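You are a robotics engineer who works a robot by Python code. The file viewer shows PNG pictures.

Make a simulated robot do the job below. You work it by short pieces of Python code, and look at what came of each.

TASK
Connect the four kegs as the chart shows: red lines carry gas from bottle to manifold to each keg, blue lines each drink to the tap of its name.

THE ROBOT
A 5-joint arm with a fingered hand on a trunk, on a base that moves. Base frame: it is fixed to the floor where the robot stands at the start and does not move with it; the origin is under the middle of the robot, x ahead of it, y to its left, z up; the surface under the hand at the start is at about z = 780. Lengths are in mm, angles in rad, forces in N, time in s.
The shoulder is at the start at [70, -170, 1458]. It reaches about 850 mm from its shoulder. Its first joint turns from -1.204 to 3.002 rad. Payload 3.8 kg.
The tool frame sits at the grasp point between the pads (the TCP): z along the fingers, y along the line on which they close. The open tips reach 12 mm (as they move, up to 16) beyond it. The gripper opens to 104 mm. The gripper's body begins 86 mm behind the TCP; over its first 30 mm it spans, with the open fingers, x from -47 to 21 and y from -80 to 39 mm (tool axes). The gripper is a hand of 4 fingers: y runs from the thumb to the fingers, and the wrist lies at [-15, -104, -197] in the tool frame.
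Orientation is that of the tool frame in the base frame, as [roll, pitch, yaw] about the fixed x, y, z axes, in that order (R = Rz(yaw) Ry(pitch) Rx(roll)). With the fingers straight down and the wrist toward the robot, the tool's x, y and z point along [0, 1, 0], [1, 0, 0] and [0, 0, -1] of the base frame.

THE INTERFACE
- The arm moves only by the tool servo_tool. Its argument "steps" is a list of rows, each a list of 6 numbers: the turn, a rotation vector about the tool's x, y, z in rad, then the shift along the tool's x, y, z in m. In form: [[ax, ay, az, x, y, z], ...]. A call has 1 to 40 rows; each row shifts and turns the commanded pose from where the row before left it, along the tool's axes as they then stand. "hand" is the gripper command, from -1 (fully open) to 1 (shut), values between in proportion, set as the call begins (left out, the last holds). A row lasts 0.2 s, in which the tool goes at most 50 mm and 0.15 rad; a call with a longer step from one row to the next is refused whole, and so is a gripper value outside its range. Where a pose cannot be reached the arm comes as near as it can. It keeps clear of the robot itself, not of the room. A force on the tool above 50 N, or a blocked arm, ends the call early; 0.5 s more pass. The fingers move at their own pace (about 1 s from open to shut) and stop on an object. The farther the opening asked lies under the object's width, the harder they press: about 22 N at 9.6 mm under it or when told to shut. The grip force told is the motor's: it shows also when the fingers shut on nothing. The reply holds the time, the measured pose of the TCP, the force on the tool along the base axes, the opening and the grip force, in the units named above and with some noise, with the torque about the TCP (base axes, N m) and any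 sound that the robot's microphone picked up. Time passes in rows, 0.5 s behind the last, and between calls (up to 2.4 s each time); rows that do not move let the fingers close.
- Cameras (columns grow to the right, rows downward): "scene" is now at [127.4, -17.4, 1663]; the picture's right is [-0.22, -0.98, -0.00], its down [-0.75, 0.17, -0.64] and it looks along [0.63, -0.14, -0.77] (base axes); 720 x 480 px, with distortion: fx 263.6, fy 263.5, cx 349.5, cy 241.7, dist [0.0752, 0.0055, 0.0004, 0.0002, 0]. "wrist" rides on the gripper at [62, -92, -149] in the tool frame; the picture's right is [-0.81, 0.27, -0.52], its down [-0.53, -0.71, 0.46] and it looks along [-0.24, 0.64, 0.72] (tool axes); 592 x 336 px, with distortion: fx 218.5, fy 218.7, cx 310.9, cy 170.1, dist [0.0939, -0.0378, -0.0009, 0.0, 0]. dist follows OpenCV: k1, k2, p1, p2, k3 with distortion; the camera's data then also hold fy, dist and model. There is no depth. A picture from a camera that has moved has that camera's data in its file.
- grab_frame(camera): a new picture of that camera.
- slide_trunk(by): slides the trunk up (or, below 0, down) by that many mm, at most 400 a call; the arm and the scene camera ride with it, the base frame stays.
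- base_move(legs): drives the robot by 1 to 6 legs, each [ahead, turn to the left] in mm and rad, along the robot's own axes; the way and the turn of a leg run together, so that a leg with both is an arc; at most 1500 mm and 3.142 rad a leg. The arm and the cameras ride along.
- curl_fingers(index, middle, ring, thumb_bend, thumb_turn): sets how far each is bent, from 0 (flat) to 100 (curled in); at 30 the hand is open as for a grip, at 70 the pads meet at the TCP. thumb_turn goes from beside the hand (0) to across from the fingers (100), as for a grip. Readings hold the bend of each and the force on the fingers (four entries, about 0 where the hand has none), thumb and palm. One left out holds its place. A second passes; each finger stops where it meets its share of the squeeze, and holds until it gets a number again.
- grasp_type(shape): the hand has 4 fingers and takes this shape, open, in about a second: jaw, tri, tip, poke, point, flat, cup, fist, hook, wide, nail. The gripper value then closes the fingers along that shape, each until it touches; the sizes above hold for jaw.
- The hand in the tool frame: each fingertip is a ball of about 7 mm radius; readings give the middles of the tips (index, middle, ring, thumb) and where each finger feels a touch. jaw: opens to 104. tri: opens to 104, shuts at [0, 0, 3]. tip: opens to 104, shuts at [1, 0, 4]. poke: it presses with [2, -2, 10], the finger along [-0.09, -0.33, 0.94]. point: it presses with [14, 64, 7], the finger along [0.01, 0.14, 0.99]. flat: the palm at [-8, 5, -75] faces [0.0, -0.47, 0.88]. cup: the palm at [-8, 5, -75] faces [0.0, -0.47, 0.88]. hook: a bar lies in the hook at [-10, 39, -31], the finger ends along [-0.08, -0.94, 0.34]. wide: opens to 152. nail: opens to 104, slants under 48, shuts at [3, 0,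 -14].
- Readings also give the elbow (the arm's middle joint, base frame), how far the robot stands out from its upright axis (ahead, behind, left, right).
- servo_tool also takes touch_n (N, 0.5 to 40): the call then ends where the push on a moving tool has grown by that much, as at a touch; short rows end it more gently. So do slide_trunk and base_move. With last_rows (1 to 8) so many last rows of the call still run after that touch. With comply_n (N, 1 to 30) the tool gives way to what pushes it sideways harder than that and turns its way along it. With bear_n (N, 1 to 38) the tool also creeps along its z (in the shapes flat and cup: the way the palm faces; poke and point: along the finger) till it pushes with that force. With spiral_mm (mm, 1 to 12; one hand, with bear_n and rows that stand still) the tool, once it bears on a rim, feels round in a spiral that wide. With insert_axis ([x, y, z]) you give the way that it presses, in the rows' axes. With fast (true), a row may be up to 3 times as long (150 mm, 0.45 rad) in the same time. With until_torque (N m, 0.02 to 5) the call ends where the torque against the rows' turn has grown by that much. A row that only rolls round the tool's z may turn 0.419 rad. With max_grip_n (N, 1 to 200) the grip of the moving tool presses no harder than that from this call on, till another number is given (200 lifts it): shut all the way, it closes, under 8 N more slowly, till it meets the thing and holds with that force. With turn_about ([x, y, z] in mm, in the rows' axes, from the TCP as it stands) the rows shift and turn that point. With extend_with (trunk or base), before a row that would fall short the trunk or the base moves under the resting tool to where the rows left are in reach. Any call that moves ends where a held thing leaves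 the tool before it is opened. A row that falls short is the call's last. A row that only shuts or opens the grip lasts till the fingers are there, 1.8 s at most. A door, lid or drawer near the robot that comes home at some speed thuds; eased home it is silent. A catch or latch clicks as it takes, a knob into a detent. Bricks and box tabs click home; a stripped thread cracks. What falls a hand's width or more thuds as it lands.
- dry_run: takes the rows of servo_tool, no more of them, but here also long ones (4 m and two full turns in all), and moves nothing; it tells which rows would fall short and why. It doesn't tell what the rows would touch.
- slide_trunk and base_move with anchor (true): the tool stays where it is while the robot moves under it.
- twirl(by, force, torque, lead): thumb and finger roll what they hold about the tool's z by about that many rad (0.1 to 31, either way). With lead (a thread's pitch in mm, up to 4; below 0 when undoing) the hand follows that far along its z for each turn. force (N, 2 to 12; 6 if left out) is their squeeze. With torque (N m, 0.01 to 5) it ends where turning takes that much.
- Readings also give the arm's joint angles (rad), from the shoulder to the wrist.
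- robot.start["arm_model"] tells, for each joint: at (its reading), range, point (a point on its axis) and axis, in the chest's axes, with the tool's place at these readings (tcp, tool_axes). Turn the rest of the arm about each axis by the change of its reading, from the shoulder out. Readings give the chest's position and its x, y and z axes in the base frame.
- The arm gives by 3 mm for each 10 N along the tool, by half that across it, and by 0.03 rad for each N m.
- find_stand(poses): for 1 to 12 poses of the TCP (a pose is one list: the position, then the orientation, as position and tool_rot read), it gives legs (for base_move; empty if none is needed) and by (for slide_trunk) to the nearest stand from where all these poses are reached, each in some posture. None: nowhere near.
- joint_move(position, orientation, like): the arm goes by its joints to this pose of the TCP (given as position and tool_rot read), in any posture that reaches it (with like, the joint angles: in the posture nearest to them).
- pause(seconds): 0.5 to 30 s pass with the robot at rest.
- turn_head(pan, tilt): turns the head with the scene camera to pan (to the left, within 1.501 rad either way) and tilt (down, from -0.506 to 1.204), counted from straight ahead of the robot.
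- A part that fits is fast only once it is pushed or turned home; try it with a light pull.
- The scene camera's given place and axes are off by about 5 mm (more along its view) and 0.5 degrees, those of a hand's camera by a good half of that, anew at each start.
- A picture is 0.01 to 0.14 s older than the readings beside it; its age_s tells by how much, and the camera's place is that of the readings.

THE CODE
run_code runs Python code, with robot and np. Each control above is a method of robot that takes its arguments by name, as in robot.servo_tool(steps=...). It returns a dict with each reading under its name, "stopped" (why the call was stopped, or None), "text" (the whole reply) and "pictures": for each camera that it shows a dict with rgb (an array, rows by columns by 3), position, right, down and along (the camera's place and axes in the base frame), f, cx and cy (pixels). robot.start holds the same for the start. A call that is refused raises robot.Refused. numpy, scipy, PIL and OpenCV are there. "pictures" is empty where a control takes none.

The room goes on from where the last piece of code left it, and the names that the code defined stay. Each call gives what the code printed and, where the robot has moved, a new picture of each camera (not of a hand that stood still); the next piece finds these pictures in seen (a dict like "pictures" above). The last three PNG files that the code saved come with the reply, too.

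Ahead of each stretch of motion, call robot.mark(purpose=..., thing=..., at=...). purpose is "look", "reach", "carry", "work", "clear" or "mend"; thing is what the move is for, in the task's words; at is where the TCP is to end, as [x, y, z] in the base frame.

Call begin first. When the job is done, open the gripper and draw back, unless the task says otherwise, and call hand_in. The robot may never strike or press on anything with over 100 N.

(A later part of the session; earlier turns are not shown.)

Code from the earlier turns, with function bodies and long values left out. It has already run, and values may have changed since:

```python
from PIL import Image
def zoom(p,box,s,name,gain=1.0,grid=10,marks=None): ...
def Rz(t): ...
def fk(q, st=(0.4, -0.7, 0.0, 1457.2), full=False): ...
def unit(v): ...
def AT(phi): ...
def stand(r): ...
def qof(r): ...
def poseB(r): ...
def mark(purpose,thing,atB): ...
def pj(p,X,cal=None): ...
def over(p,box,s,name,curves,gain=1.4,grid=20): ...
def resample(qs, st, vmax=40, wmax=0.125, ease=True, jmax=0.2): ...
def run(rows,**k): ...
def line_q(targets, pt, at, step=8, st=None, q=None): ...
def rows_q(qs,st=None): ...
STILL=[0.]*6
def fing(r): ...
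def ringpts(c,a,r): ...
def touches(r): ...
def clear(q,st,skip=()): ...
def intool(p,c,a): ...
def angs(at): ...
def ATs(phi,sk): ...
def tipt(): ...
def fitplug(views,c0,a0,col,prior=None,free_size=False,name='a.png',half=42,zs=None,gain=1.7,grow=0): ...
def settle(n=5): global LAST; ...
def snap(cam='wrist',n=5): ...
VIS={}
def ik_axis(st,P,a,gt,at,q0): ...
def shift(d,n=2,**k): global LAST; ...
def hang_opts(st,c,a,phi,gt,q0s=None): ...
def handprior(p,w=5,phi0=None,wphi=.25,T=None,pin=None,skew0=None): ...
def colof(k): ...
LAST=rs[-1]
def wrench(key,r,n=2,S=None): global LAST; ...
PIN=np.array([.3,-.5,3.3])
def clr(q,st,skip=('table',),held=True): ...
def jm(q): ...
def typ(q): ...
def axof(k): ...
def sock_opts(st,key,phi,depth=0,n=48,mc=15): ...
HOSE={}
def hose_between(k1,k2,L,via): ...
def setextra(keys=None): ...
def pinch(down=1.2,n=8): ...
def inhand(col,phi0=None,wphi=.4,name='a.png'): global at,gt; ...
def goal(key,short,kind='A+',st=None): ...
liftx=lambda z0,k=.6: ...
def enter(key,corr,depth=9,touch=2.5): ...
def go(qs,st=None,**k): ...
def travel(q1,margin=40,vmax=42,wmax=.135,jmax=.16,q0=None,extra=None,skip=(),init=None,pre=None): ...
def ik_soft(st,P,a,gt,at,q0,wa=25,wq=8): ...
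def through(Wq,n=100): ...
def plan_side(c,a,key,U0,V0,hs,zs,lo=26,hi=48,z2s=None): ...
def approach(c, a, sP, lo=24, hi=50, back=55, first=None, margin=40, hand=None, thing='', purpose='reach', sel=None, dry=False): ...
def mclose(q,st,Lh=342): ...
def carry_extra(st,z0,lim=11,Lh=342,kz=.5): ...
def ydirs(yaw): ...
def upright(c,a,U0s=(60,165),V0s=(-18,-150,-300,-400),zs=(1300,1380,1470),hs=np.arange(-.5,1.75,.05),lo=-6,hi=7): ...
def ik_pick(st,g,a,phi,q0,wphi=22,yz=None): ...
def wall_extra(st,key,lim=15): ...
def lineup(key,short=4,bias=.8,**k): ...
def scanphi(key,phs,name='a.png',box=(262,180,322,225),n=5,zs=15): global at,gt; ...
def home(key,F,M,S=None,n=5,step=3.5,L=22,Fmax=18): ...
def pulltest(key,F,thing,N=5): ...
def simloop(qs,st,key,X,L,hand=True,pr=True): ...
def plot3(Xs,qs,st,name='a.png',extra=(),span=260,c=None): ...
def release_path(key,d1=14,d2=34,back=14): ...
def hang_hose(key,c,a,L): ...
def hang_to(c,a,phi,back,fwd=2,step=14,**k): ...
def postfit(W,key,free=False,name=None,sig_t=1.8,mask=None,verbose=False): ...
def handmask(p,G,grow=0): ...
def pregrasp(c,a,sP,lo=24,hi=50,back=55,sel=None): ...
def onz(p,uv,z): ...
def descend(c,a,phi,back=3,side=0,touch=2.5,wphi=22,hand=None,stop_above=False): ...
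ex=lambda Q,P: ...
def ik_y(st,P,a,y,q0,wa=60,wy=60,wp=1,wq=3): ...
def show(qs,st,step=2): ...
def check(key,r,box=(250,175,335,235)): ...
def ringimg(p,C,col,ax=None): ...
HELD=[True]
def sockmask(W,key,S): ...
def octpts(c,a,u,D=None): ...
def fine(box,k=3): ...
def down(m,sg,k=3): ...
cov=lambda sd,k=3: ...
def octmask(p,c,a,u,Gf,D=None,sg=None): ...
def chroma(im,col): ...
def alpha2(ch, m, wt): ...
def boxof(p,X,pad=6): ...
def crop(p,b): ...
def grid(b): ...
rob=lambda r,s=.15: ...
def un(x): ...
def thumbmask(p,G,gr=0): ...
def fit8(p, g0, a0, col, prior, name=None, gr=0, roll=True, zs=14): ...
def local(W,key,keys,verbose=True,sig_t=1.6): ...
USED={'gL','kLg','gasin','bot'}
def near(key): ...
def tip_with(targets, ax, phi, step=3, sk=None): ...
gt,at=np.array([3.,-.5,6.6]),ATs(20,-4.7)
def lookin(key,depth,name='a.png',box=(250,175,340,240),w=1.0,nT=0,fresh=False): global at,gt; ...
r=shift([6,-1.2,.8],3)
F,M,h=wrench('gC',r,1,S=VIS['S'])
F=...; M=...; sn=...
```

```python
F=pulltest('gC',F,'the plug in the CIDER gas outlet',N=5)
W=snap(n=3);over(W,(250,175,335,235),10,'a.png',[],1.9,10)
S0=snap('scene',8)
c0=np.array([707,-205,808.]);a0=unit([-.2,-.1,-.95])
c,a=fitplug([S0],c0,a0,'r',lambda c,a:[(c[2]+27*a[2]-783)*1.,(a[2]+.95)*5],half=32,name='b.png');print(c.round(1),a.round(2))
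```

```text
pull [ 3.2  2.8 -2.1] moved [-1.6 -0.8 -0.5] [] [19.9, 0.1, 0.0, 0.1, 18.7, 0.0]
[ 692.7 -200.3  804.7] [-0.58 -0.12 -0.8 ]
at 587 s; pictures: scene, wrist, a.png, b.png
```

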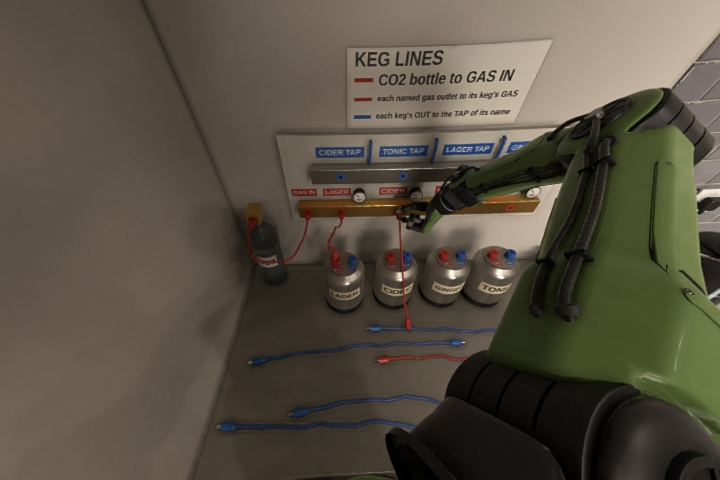

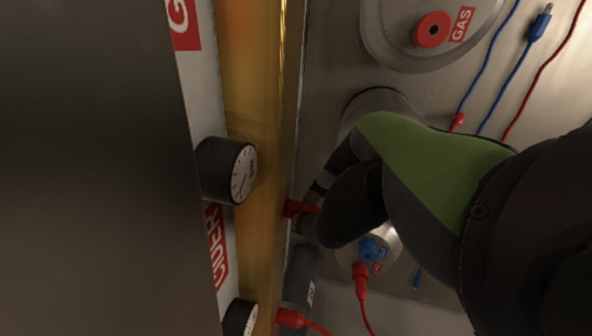

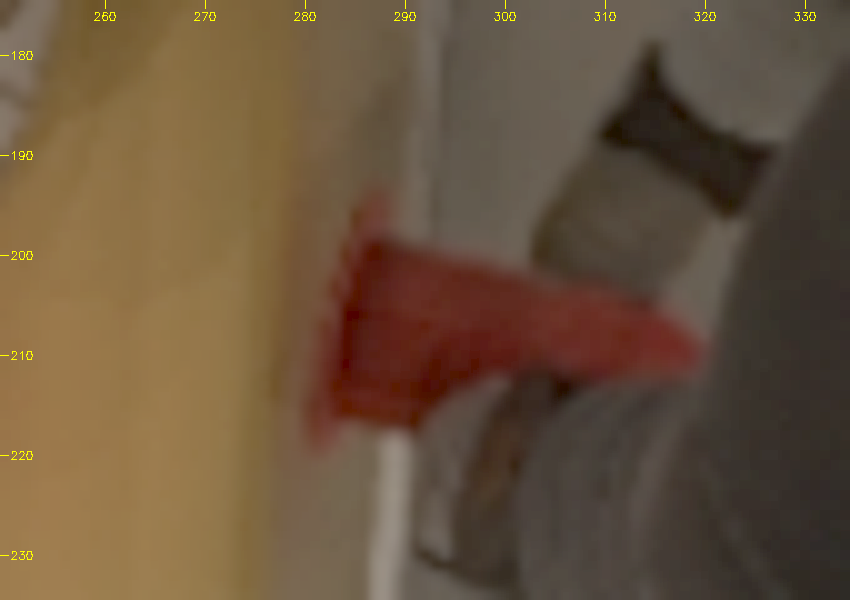

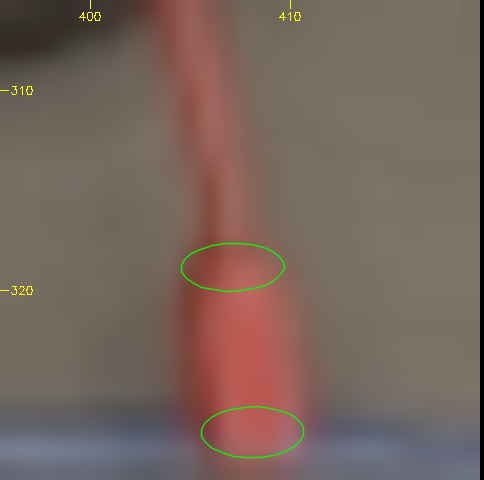

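```python
USED|={'gC'}
st=stand(LAST);HOSE['R1']=hang_hose('gC',c,a,342);setextra(['R5','R2'])
for s in (st,(st[0],st[1],st[2]-.15,st[3]),(st[0],st[1],st[2]-.3,st[3])):
    print(np.round(s,2))
    for aa in (a,unit([-.3,-.1,-.95])):
      for ph in (22,):
        for q in hang_opts(s,c,aa,ph,PIN+AT(ph)*2): print('  pick',ph,q.round(2),round(jm(q),2),clr(q,s,()),fk(q,s)[1][:,1].round(2),fk(q,s)[1][:,2].round(2))
    for ph in (24,30):
        for q in sock_opts(s,'kCg',ph,depth=13,mc=0): print('  post',ph,q.round(2),round(jm(q),2),clr(q,s,()),fk(q,s)[1][:,1].round(2))
```

```text
[ 165.09  -17.03    0.57 1378.2 ]
  pick 22 [-0.33  0.52  1.66 -0.86 -0.58] 0.81 (20, 'table', 18) [ 0.45  0.77 -0.44] [ 0.41 -0.62 -0.67]
  pick 22 [-0.53  0.63  1.54 -0.08 -0.6 ] 0.6 (26, 'table', 18) [ 0.2   0.97 -0.16] [ 0.75 -0.26 -0.61]
  post 24 [-0.44  1.05  1.67  0.11 -0.33] 0.69 (10, 'kegC', 22) [-0.07  1.   -0.  ]
  post 30 [-0.41  1.01  1.8  -0.24 -0.22] 0.69 (16, 'kegC', 22) [ 0.16  0.99 -0.  ]
[ 165.09  -17.03    0.42 1378.2 ]
  pick 22 [-0.18  0.37  1.62 -0.89 -0.85] 0.75 (20, 'table', 18) [ 0.45  0.78 -0.44] [ 0.41 -0.62 -0.67]
  pick 22 [-0.35  0.43  1.57 -0.31 -0.85] 0.78 (23, 'table', 18) [ 0.37  0.91 -0.21] [ 0.7  -0.42 -0.57]
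  post 24 [-0.1   0.53  1.82 -0.51 -0.75] 0.68 (20, 'kegC', 18) [0.4  0.92 0.  ]
  post 30 [-0.05  0.5   1.84 -0.69 -0.68] 0.65 (22, 'kegC', 18) [0.49 0.87 0.  ]
[ 165.09  -17.03    0.27 1378.2 ]
  pick 22 [-0.06  0.21  1.56 -0.89 -1.1 ] 0.6 (20, 'table', 18) [ 0.44  0.79 -0.43] [ 0.41 -0.61 -0.68]
  pick 22 [-0.21  0.24  1.54 -0.39 -1.1 ] 0.62 (22, 'table', 18) [ 0.45  0.86 -0.23] [ 0.67 -0.5  -0.55]
  post 24 [ 0.06  0.23  1.75 -0.58 -1.06] 0.62 (22, 'kegC', 18) [ 0.5   0.87 -0.  ]
  post 30 [ 0.1   0.23  1.77 -0.73 -0.99] 0.61 (23, 'kegC', 18) [0.54 0.84 0.  ]
at 587 s; pictures: none, as the robot has not moved
```

```python
setextra();print(HOSE['R1'].round()[::3])
gt,at=PIN+AT(28)*2,AT(28)
pre=release_path('gC');print([clr(q,st) for q in pre])
a_=AT(22);n_=np.array([-a_[2],0,a_[0]]);am=unit([-.42,-.1,-.9])
qpre,e=ik_axis(st,c,am,PIN+a_*2+n_*60,a_,[-.45,.57,1.6,-.4,-.6]);print(qpre.round(2),e,fk(qpre,st)[0].round(),clear(qpre,st))
qs=travel(qpre,margin=40,pre=pre,vmax=40)
```

```text
[[ 911. -167. 1083.]
 [ 862. -167. 1080.]
 [ 801. -171. 1041.]
 [ 765. -177.  977.]
 [ 744. -186.  908.]
 [ 717. -195.  840.]]
[(0, 'x2', 20), (6, 'x2', 20), (12, 'x2', 20), (20, 'x2', 20), (29, 'x2', 20)]
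[-0.67  0.66  1.82 -0.34 -0.5 ] 1.829886011414997e-13 [ 639. -182.  832.] (18, 'table', 27)
24 rows [[897, -169, 1087], [883, -201, 1099], [830, -236, 1052], [730, -244, 954], [682, -231, 880], [654, -211, 844], [639, -182, 832]] [(-11, 'gasbar'), (3, 'gasbar'), (37, 'kegG'), (35, 'kegC'), (42, 'x2'), (31, 'table'), (18, 'table')] 3
at 587 s; pictures: none, as the robot has not moved
```

```python
mark('clear','let go of the plug in the CIDER gas outlet',fk(qs[5],st)[0])
rows=rows_q(qs);d=robot.dry_run(steps=rows)['text'];print(d[:100])
r=run([STILL]*2+rows[:5],hand=.3)
mark('reach','free plug of the red CIDER gas line',c)
r=run(rows[5:])
HELD[0]=False
W=snap();S=snap('scene',8)
for vs,nm in (([W],None),([W,S0],'a.png')):
    cc,aa=fitplug(vs,c,am,'r',None,half=32,name=nm,grow=-3);g_,a_=intool(W,cc,aa)
    print(len(vs),cc.round(1),aa.round(3),g_.round(1),angs(a_),round(fitplug.cost,1))
```

```text
every row is in reach
fingertips at the last pose, as now bent (base frame): [[614.0, -252.0, 824.0]
t=590.1 stop=None P=[ 877.3 -207.9 1092.2] F=[ 0.8 -0.5 -0.6] T=[ 0.02  0.03 -0.01] w=37.6 gf=0.1 q=[-0.792  1.752  1.281  0.63  -1.662] st=[ 163.812  -18.098    0.566 1378.3  ]
    ["joints allow a turn about the tool's z of: [0.0, 0.0]"]
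t=594.4 stop=None P=[ 635.8 -183.2  829.8] F=[ 0.4 -0.3  0.6] T=[-0.    0.01 -0.05] w=37.6 gf=0.0 q=[-0.668  0.658  1.819 -0.342 -0.503] st=[ 164.198  -18.754    0.566 1377.2  ]
    ["joints allow a turn about the tool's z of: [0.0, 0.0]"]
1 [ 737.5 -198.5  778.2] [-0.499  0.095 -0.861] [-38.8  17.4 105.6] phi 14.3 skew 9.2 6.3
2 [ 697.4 -201.9  800.9] [-0.543 -0.09  -0.835] [-25.4   1.3  64.4] phi 14.5 skew -1.8 10.2
at 594 s; pictures: scene, wrist, a.png
```

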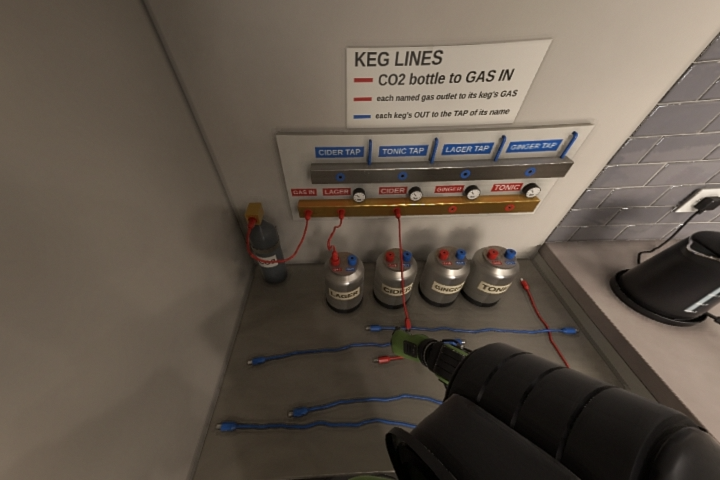

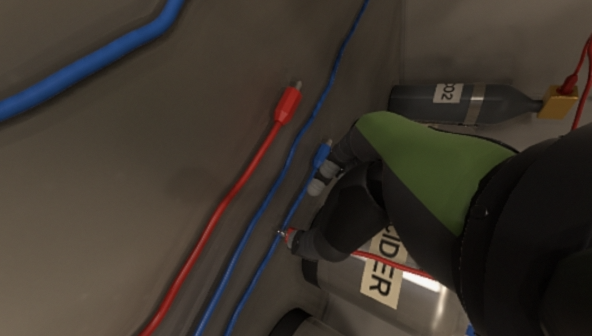

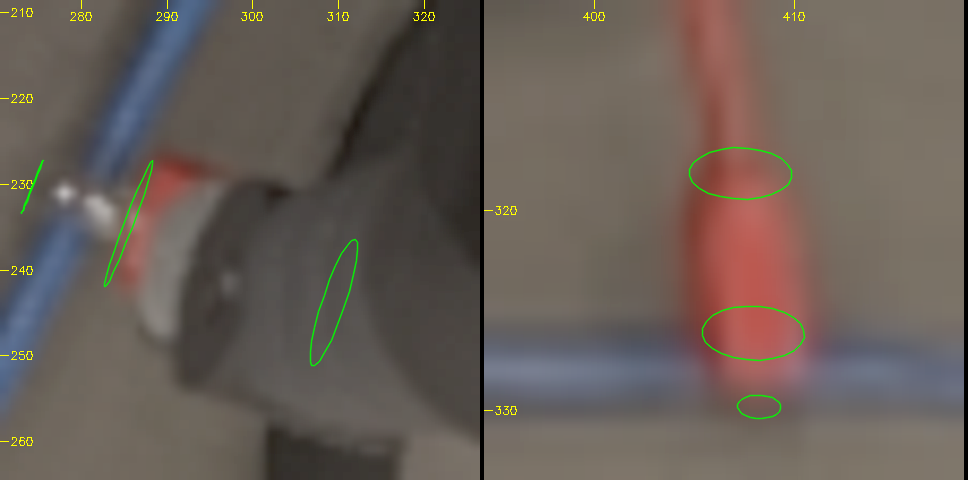

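```python
pr=lambda c,a:list((pj(W,c+a*26)-[277,230.5])*3)+list((pj(S,c-a*19)-[407.1,318.])*5)
c,a=fitplug([W,S],[690,-200,808],unit([-.5,-.1,-.85]),'r',pr,half=32,name=None,grow=-3);print(c.round(1),a.round(2),(c+a*27).round(1))
r=hang_to(c,a,22,24)
W=snap();S=snap('scene',8)
for vs,nm in (([W],None),([W,S],None),([W,S0],'a.png')):
    cc,aa=fitplug(vs,c,a,'r',None,half=32,name=nm,grow=-3);g_,a_=intool(W,cc,aa)
    print(len(vs),cc.round(1),aa.round(3),g_.round(1),angs(a_),round(fitplug.cost,1))
```

```text
[ 693.9 -200.7  804. ] [-0.3  -0.1  -0.95] [ 685.9 -203.4  778.4]
t=595.9 stop=None P=[ 669.6 -194.9  816. ] F=[0.2 0.3 0.7] T=[-0.01 -0.   -0.03] w=37.6 gf=0.1 q=[-0.602  0.654  1.6   -0.044 -0.592] st=[ 164.111  -18.866    0.566 1377.2  ]
    ["joints allow a turn about the tool's z of: [0.0, 0.0]"]
1 [ 688.8 -200.8  808.4] [-0.32  -0.112 -0.941] [-5.7 -1.4 20.1] phi 20.9 skew -1.2 1.2
2 [ 696.1 -198.4  805.5] [-0.258 -0.105 -0.96 ] [-8.1  2.4 27. ] phi 24.4 skew -0.2 8.2
2 [ 691.9 -199.7  806.6] [-0.369 -0.138 -0.919] [-6.3  0.4 23.5] phi 18.1 skew -3.2 2.8
at 596 s; pictures: scene, wrist, a.png
```

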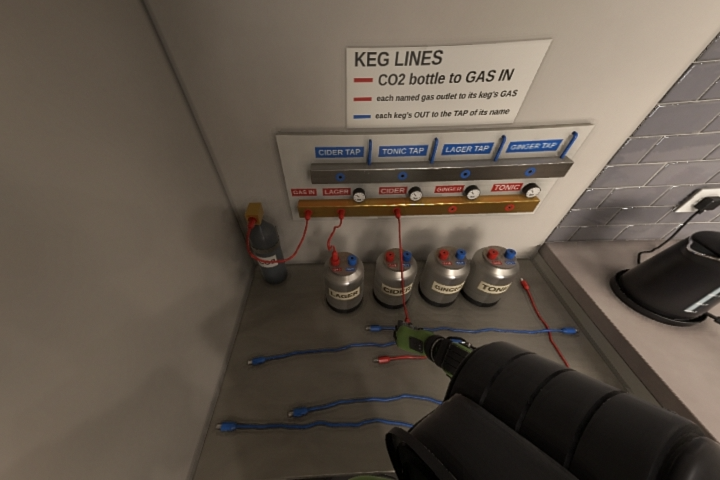

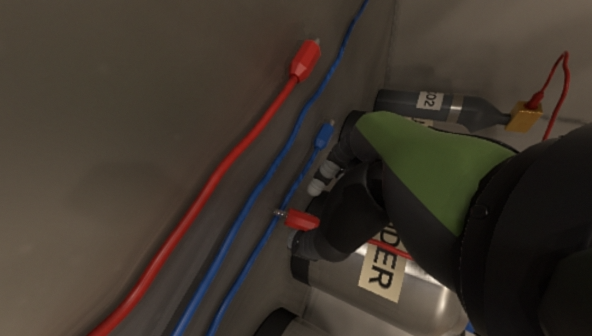

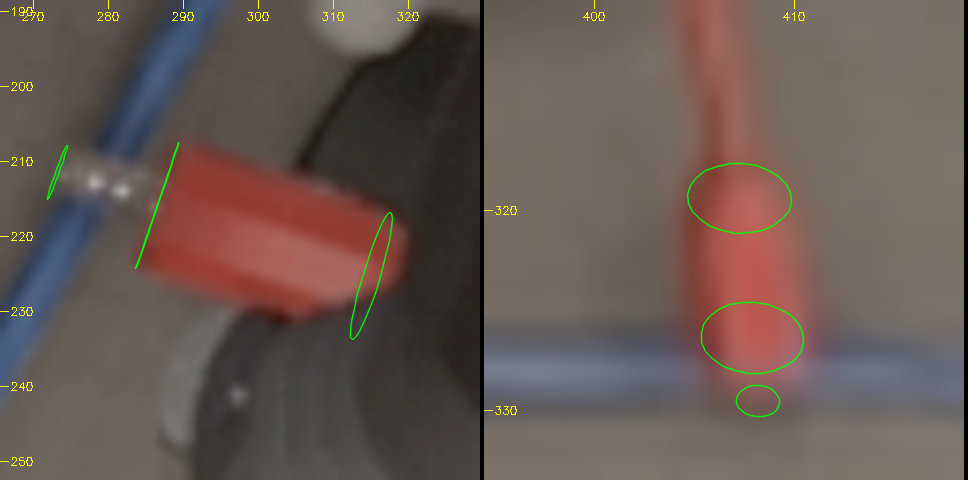

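```python
c=np.array([693.5,-199.2,806.2]);a=unit([-.35,-.12,-.93])
P,R=W['pose'];Pm,Rm=poseB(LAST);cm=Pm+Rm@(R.T@(c-P));am=Rm@(R.T@a)
r=hang_to(cm,am,23,0,step=10)
r=run([STILL]*3,hand=.64);fing(r);print(touches(r))
def offs(col,a0):
    W=snap();P,R=W['pose'];tp=np.array(LAST['fingertips']);ym=(tp[0][1]+tp[3][1])/2+.4
    for y0 in (ym-1,ym+1,ym):
        g_,a_=fit8(W,PIN+a0*2+[0,0,1],a0,col,lambda g,a:[(g[1]-y0)/.1],'a.png' if y0==ym else None)
        print(g_.round(1),angs(a_),'offset',round((g_[2]-3.3)*a_[0]-(g_[0]-.3)*a_[2],1),'fwd',round((g_-PIN)@a_,1),round(fit8.cost,1))
    VIS['W']=W;return g_,a_
g_,a_=offs('r',AT(23));print(LAST['fingertips'])
```

```text
t=597.7 stop=None P=[ 693.3 -196.4  809.4] F=[-1.  -0.1 -0.2] T=[-0.01  0.05 -0.01] w=37.6 gf=0.0 q=[-0.499  0.614  1.607 -0.286 -0.583] st=[ 164.21   -18.853    0.566 1377.2  ]
    ["joints allow a turn about the tool's z of: [0.0, 0.0]"]
t=599.1 stop=None P=[ 693.2 -196.5  809.3] F=[-0.8  0.4  1.1] T=[0.04 0.01 0.02] w=16.2 gf=0.1 q=[-0.501  0.614  1.607 -0.286 -0.583] st=[ 164.21   -18.853    0.566 1377.2  ]
    ['mean force: [0.15, 0.06, -0.05]', "joints allow a turn about the tool's z of: [0.0, 0.0]"]
   tips [[-0.3, 16.4, 3.7], [-9.3, -3.6, -47.5], [-24.5, -6.4, -54.5], [0.4, -18.5, 3.2]] forces [0.0, 0.0, 0.0, 0.0, 0.0, 0.0] bend [62.0, 93.0, 95.0, 64.0, 100.0]
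[]
[ 3.  -1.6  2.6] phi 16.6 skew -3.8 offset -1.5 fwd 2.5 10.4
[2.2 0.4 5.9] phi 17.6 skew -3.8 offset 1.9 fwd 2.5 6.2
[ 2.6 -0.6  4.2] phi 17.4 skew -3.6 offset 0.2 fwd 2.5 7.5
[[-0.3, 16.4, 3.7], [-9.3, -3.6, -47.5], [-24.5, -6.4, -54.5], [0.4, -18.5, 3.2]]
at 599 s; pictures: scene, wrist, a.png
```

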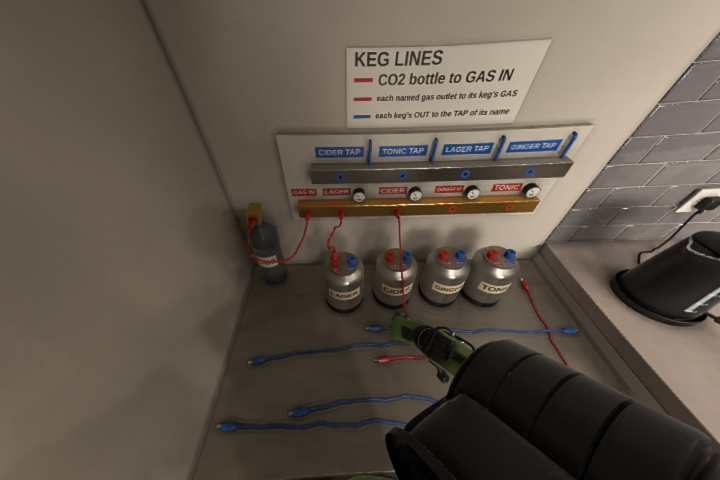

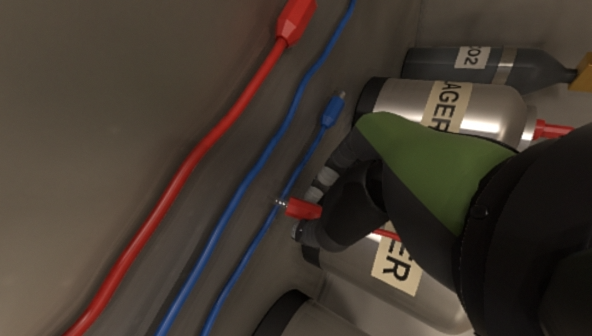

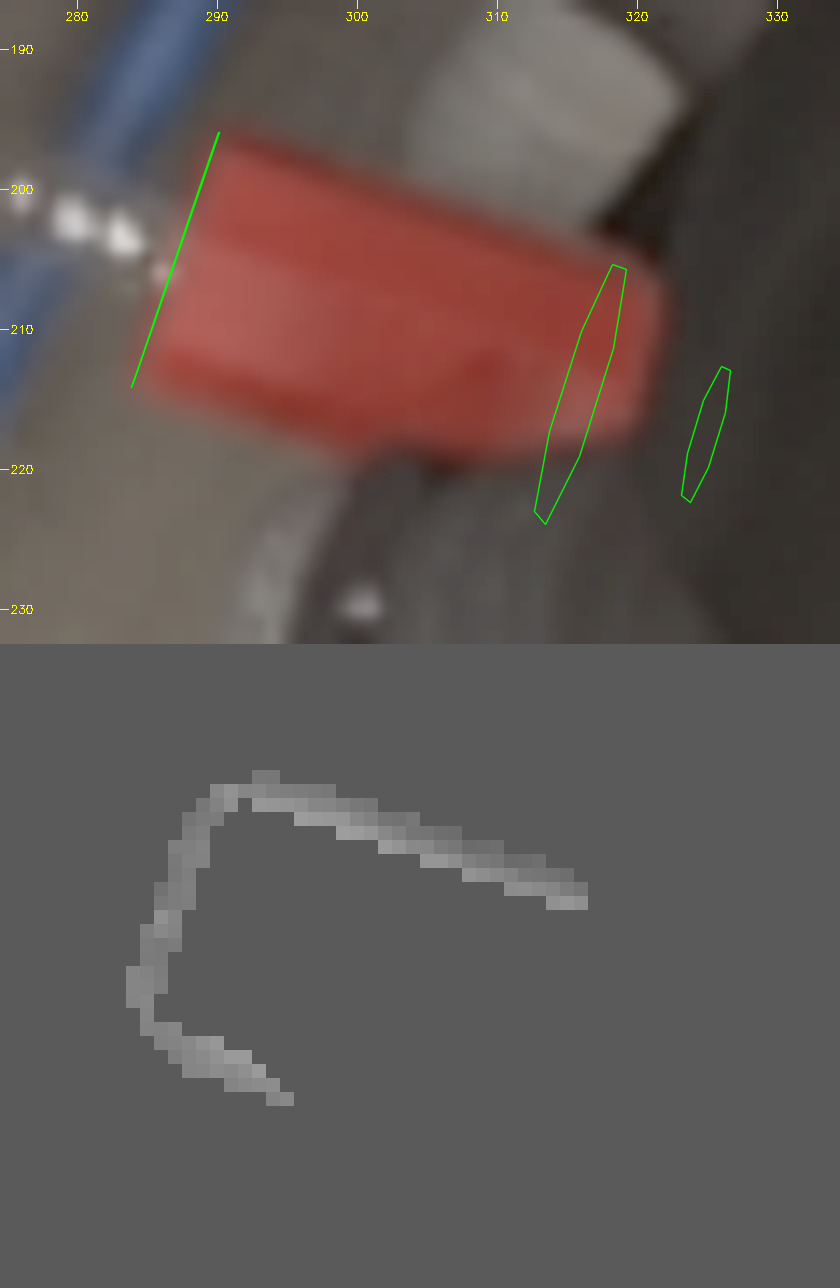

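```python
Pm,Rm=poseB(LAST);g_=np.array([2.5,-.4,4.7]);cm=Pm+Rm@g_;am=Rm@a_
r=hang_to(cm,am,25,0,fwd=2.5,step=10)
r=run([STILL]*4,hand=1);fing(r)
HELD[0]=True
def inhand8(col,phi0=None,wphi=3.,name='a.png',nT=2,W=None):
    global gt,at
    T=settle(nT)[0] if nT else touches(LAST);W=W or snap();tp=np.array(LAST['fingertips']);ym=(tp[0][1]+tp[3][1])/2+.5
    if T and T[0] is not None and T[3] is not None: ym=(ym+(T[0][1]+T[3][1])/2)/2
    pr=lambda g,a:[(g[1]-ym)/.25]+([] if phi0 is None else [(np.degrees(np.arctan2(a[2],a[0]))-phi0)/wphi])
    gt,at=fit8(W,gt,at,col,pr,name);VIS['W']=W;VIS['T']=T
    print('   in hand',gt.round(1),angs(at),'offset',round((gt[2]-3.3)*at[0]-(gt[0]-.3)*at[2],1),'ym',round(ym,1),'cost',round(fit8.cost,1),'tip px',pj(W,W['pose'][0]+W['pose'][1]@tipt()).round(1),LAST['finger forces'][0],LAST['fingertips'][0],LAST['fingertips'][3])
gt,at=PIN+AT(25)*2.5,ATs(25,-4);inhand8('r',25)
```

```text
t=600.4 stop=None P=[ 694.7 -197.1  808.9] F=[-0.   0.1  0.6] T=[-0.01 -0.02 -0.01] w=16.0 gf=0.0 q=[-0.407  0.56   1.667 -0.644 -0.572] st=[ 164.21   -18.853    0.566 1377.2  ]
    ["joints allow a turn about the tool's z of: [0.0, 0.0]"]
t=602.1 stop=None P=[ 694.5 -197.2  808.8] F=[-0.5 -0.3 -0.7] T=[-0.01 -0.02 -0.01] w=5.1 gf=21.9 q=[-0.408  0.56   1.667 -0.642 -0.571] st=[ 164.198  -18.754    0.566 1377.2  ]
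    ['mean force: [-0.25, 0.12, 0.02]', 'touch: [[2.3, 11.8, -18.3], -, -, [1.0, -7.2, -19.9]]', "joints allow a turn about the tool's z of: [0.0, 0.0]"]
   tips [[2.6, 3.8, 1.8], [-8.3, -3.1, -56.9], [-25.3, -5.0, -64.6], [0.4, -4.8, 1.4]] forces [2.3, 0.0, 0.0, 0.0, 1.2, 0.0] bend [71.0, 100.0, 100.0, 69.0, 100.0]
   in hand [ 12.    0.7 -21.4] phi 27.5 skew -57.4 offset -14.7 ym 0.9 cost 56.2 tip px [280.4 211.4] 2.3 [2.6, 3.8, 1.8] [0.4, -4.8, 1.4]
at 603 s; pictures: scene, wrist, a.png
```

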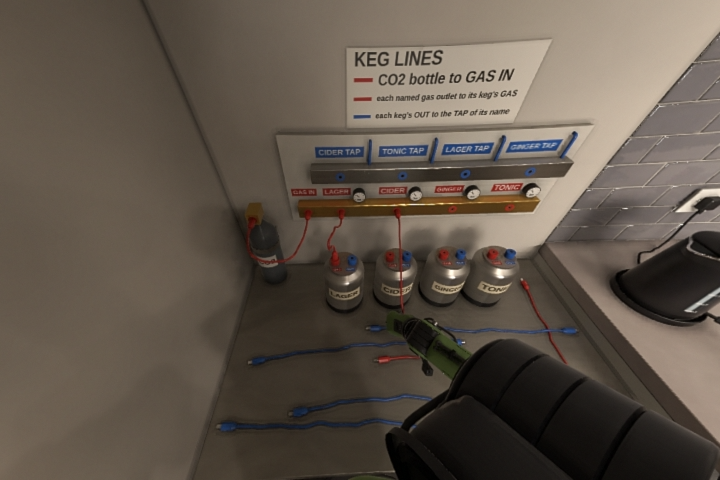

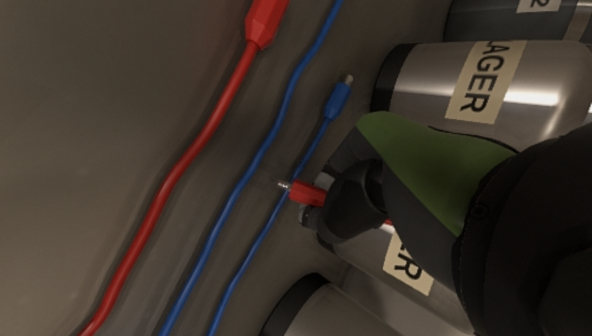

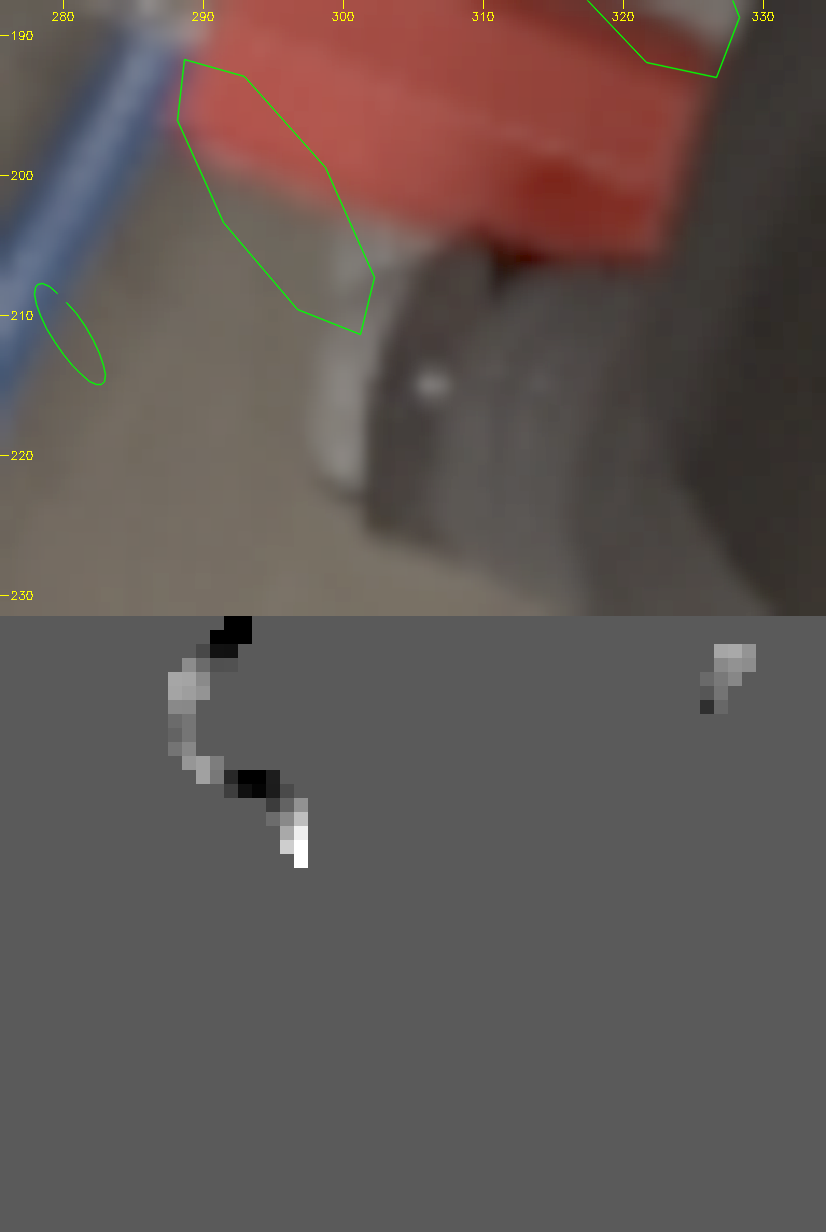

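```python
mark('mend','free plug of the red CIDER gas line',poseB(LAST)[0])
r=run([STILL]*4,hand=.5);fing(r);HELD[0]=False
W=snap();P,R=W['pose']
cc,aa=fitplug([W],P+R@np.array([4,0,-4]),R@AT(25),'r',None,half=36,name='a.png',grow=-3);g_,a_=intool(W,cc,aa)
print(cc.round(1),aa.round(3),g_.round(1),angs(a_),round(fitplug.cost,1),(cc+aa*27).round(1))
```

```text
t=605.1 stop=None P=[ 694.4 -197.1  808.8] F=[ 0.5  0.4 -0.2] T=[ 0.04  0.01 -0.02] w=23.3 gf=0.0 q=[-0.408  0.56   1.667 -0.642 -0.571] st=[ 164.198  -18.754    0.566 1377.2  ]
    ['mean force: [0.02, -0.12, 0.08]', "joints allow a turn about the tool's z of: [0.0, 0.0]"]
   tips [[-0.8, 19.9, 3.7], [-8.1, -2.8, -47.6], [-25.4, -7.0, -55.2], [0.0, -20.5, 2.8]] forces [0.0, 0.1, 0.1, 0.1, 0.0, 0.0] bend [59.0, 93.0, 95.0, 61.0, 100.0]
[ 686.2 -181.3  807.7] [-0.394 -0.052 -0.918] [  8.4  10.9 -11.7] phi 25.6 skew 6.9 13.9 [ 675.5 -182.7  782.9]
at 605 s; pictures: scene, wrist, a.png
```

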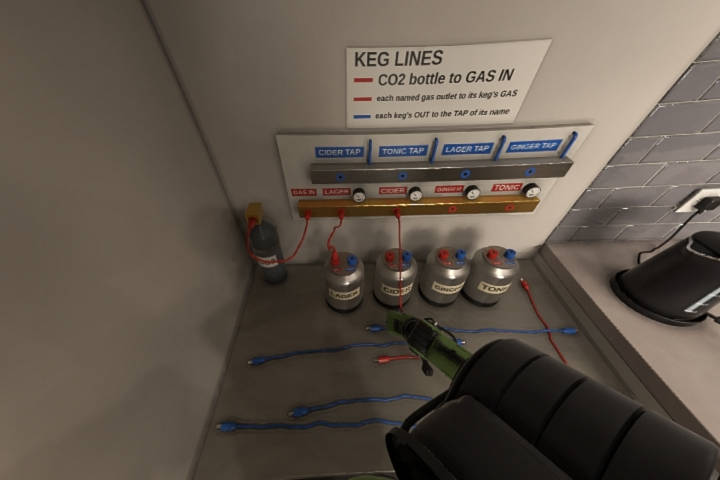

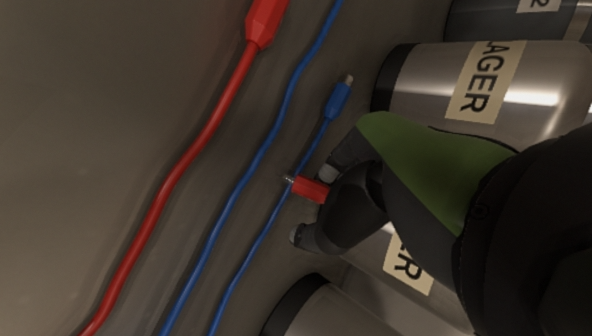

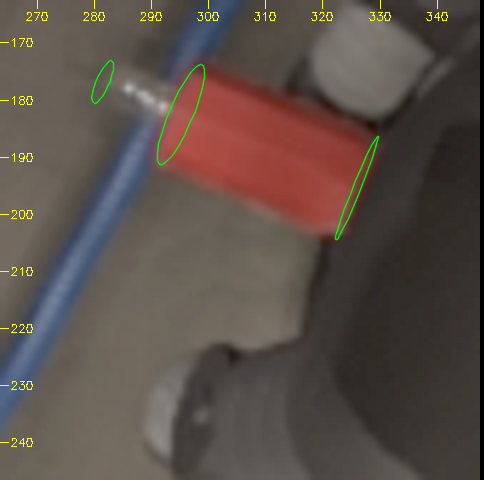

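```python
Pm,Rm=poseB(LAST);cm=Pm+Rm@g_;am=unit(Rm@a_+np.array([0,-.05,0]))
t=Pm+Rm@(PIN+AT(25)*2.5);qs=line_q([(t+(cm-t)*.35+Rm[:,1]*4,None),(cm,am)],PIN+AT(25)*2.5,AT(25),2)
r=go(resample(qs,stand(LAST),vmax=8,wmax=.06))
W=snap();P,R=W['pose']
cc,aa=fitplug([W],P+R@(PIN+AT(25)*2.5),R@AT(25),'r',None,half=36,name='a.png',grow=-3);g_,a_=intool(W,cc,aa)
print(cc.round(1),aa.round(3),g_.round(1),angs(a_),round(fitplug.cost,1),(cc+aa*27).round(1))
```

```text
t=606.7 stop=None P=[ 684.9 -177.3  812.4] F=[-0.8  0.2  0. ] T=[-0.   -0.04  0.01] w=23.3 gf=0.1 q=[-0.463  0.56   1.688 -0.485 -0.56 ] st=[ 164.198  -18.754    0.566 1377.2  ]
    ["joints allow a turn about the tool's z of: [0.0, 0.0]"]
[ 685.6 -181.4  807.6] [-0.433 -0.047 -0.9  ] [ 3.3 -2.2  3.6] phi 21.5 skew 1.8 2.6 [ 673.9 -182.7  783.3]
at 607 s; pictures: scene, wrist, a.png
```

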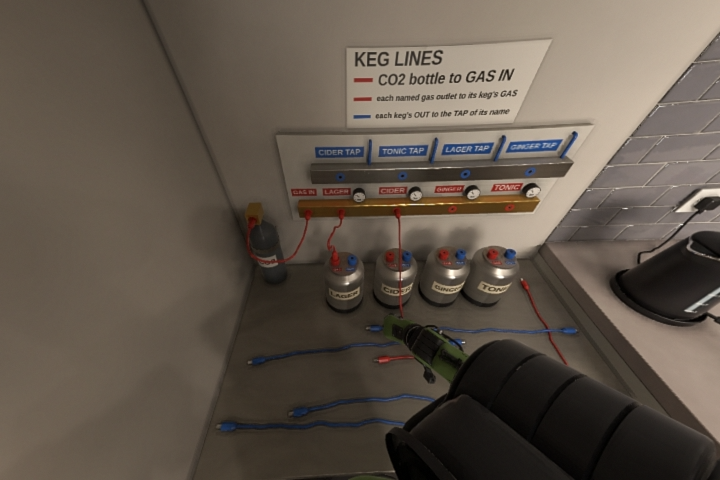

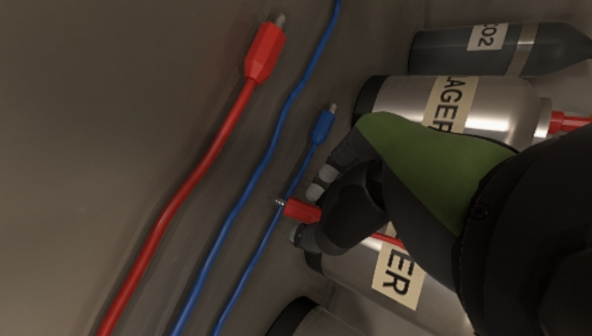

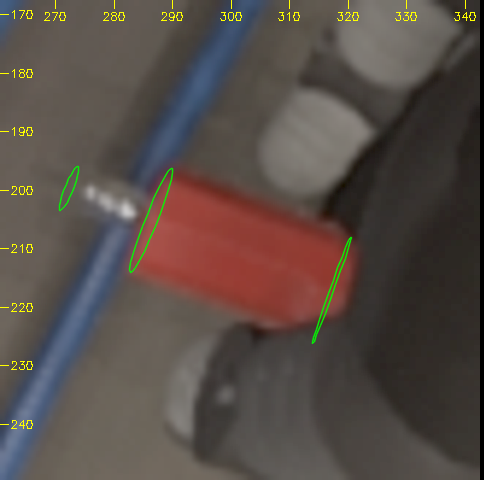

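```python
r=run([STILL]*3,hand=.70);fing(r);T=settle(2)[0];print(T,LAST['fingertips'],LAST['finger forces'],LAST['grip_width'])
g_,a_=offs('r',AT(22))
W=VIS['W'];P,R=W['pose'];cc,aa=fitplug([W],P+R@g_,R@a_,'r',handprior(W,T=T),half=32,name=None,grow=-3);g2,a2=intool(W,cc,aa);print(g2.round(1),angs(a2),round((g2[2]-3.3)*a2[0]-(g2[0]-.3)*a2[2],1))
```

```text
t=608.2 stop=None P=[ 684.8 -177.3  812.3] F=[-0.2 -0.1  0.5] T=[0.02 0.   0.  ] w=14.8 gf=1.6 q=[-0.463  0.56   1.688 -0.485 -0.56 ] st=[ 164.198  -18.754    0.566 1377.2  ]
    ['mean force: [-0.02, 0.17, 0.14]', 'touch: [[-0.7, 8.0, 4.7], -, -, [-0.3, -7.8, 2.9]]', "joints allow a turn about the tool's z of: [0.0, 0.0]"]
   tips [[-0.4, 13.9, 3.7], [-8.5, -3.4, -54.5], [-25.6, -6.1, -61.1], [0.1, -14.7, 3.1]] forces [0.9, 0.1, 0.0, 0.0, 1.0, 0.0] bend [64.0, 97.0, 99.0, 64.0, 100.0]
[array([0.15, 7.95, 4.85]), None, None, array([ 0.  , -7.35,  4.25])] [[-0.4, 13.9, 3.7], [-8.2, -2.4, -49.4], [-25.3, -5.9, -57.1], [0.1, -14.7, 3.1]] [0.6, 0.0, 0.0, 0.0, 0.6, 0.1] 13.4
[ 1.7 -1.   7.8] phi 18.9 skew 0.2 offset 3.8 fwd 2.8 14.2
[ 0.8  1.  11.2] phi 20.0 skew -0.0 offset 7.2 fwd 3.1 11.2
[1.2 0.  9.5] phi 20.5 skew 0.6 offset 5.5 fwd 3.0 11.8
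[ 1.2 -0.1  8.9] phi 22.5 skew 0.3 4.8
at 609 s; pictures: scene, wrist, a.png
```

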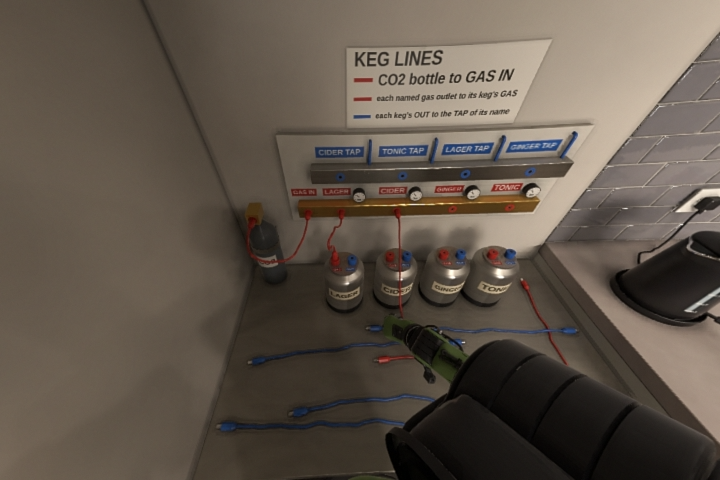

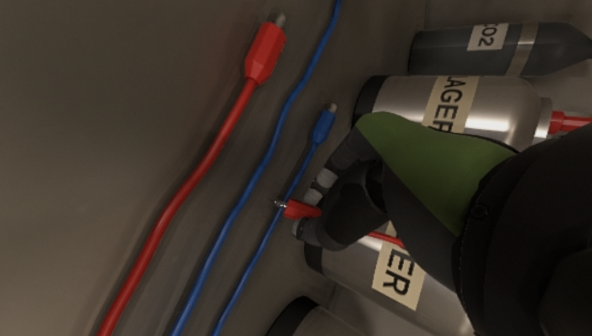

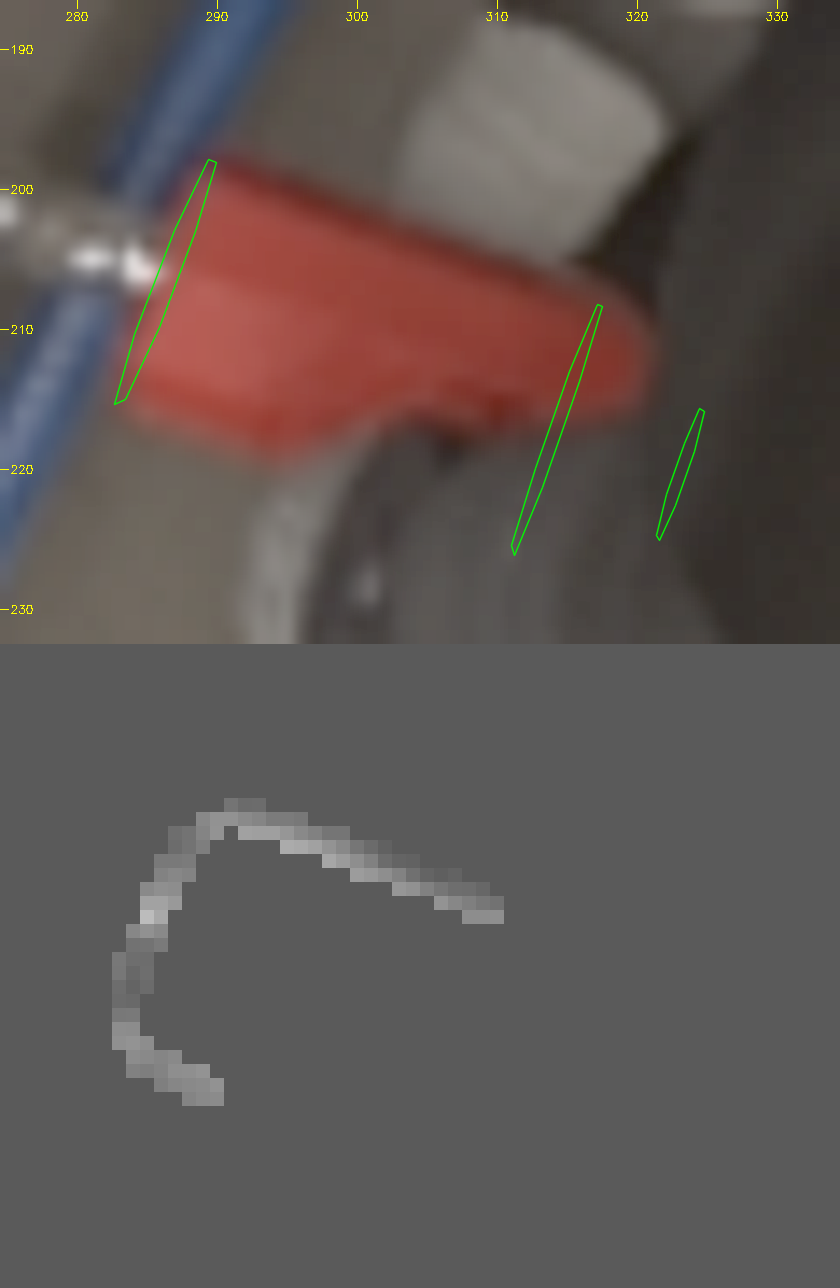

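```python
gt,at=g2.copy(),a2.copy()
P,R=poseB(LAST);n_=np.array([-at[2],0,at[0]]);d=R@(n_*3.4)
qs=line_q([(P+R@PIN+d,R@at)],PIN,at,1.6)
r=run(rows_q(qs)+[STILL],hand=.58)
W=snap(n=3);Image.fromarray(zoom(W,(275,185,335,232),14,None,1.8,10)).save('b.png')
r=run([STILL]*4,hand=1);fing(r);HELD[0]=True
gt,at=PIN+AT(22)*2.5,ATs(22,-3);inhand8('r',22)
```

```text
t=610.3 stop=None P=[ 688.3 -178.9  810.7] F=[-0.4  0.2 -0.2] T=[-0.01  0.02 -0.01] w=19.8 gf=0.1 q=[-0.452  0.557  1.676 -0.49  -0.565] st=[ 164.198  -18.754    0.566 1377.2  ]
    ["joints allow a turn about the tool's z of: [0.0, 0.0]"]
t=612.2 stop=None P=[ 688.3 -179.   810.6] F=[0.1 0.4 0. ] T=[0.04 0.03 0.  ] w=8.8 gf=22.9 q=[-0.452  0.557  1.676 -0.49  -0.565] st=[ 164.198  -18.754    0.566 1377.2  ]
    ['mean force: [0.03, 0.13, -0.13]', 'touch: [[1.2, 6.7, 3.7], -, -, [0.8, -8.1, 2.4]]', "joints allow a turn about the tool's z of: [0.0, 0.0]"]
   tips [[1.2, 10.5, 4.3], [-7.9, -4.1, -57.2], [-25.1, -5.9, -64.6], [-0.3, -12.8, 2.2]] forces [20.7, 0.1, 0.0, 0.1, 20.7, 0.0] bend [66.0, 100.0, 100.0, 65.0, 100.0]
   in hand [ 2.5 -0.6  5.3] phi 22.4 skew 0.3 offset 1.1 ym -0.7 cost 5.5 tip px [272.7 200.2] 20.7 [1.2, 10.5, 4.3] [-0.3, -12.8, 2.2]
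at 613 s; pictures: scene, wrist, b.png, a.png
```

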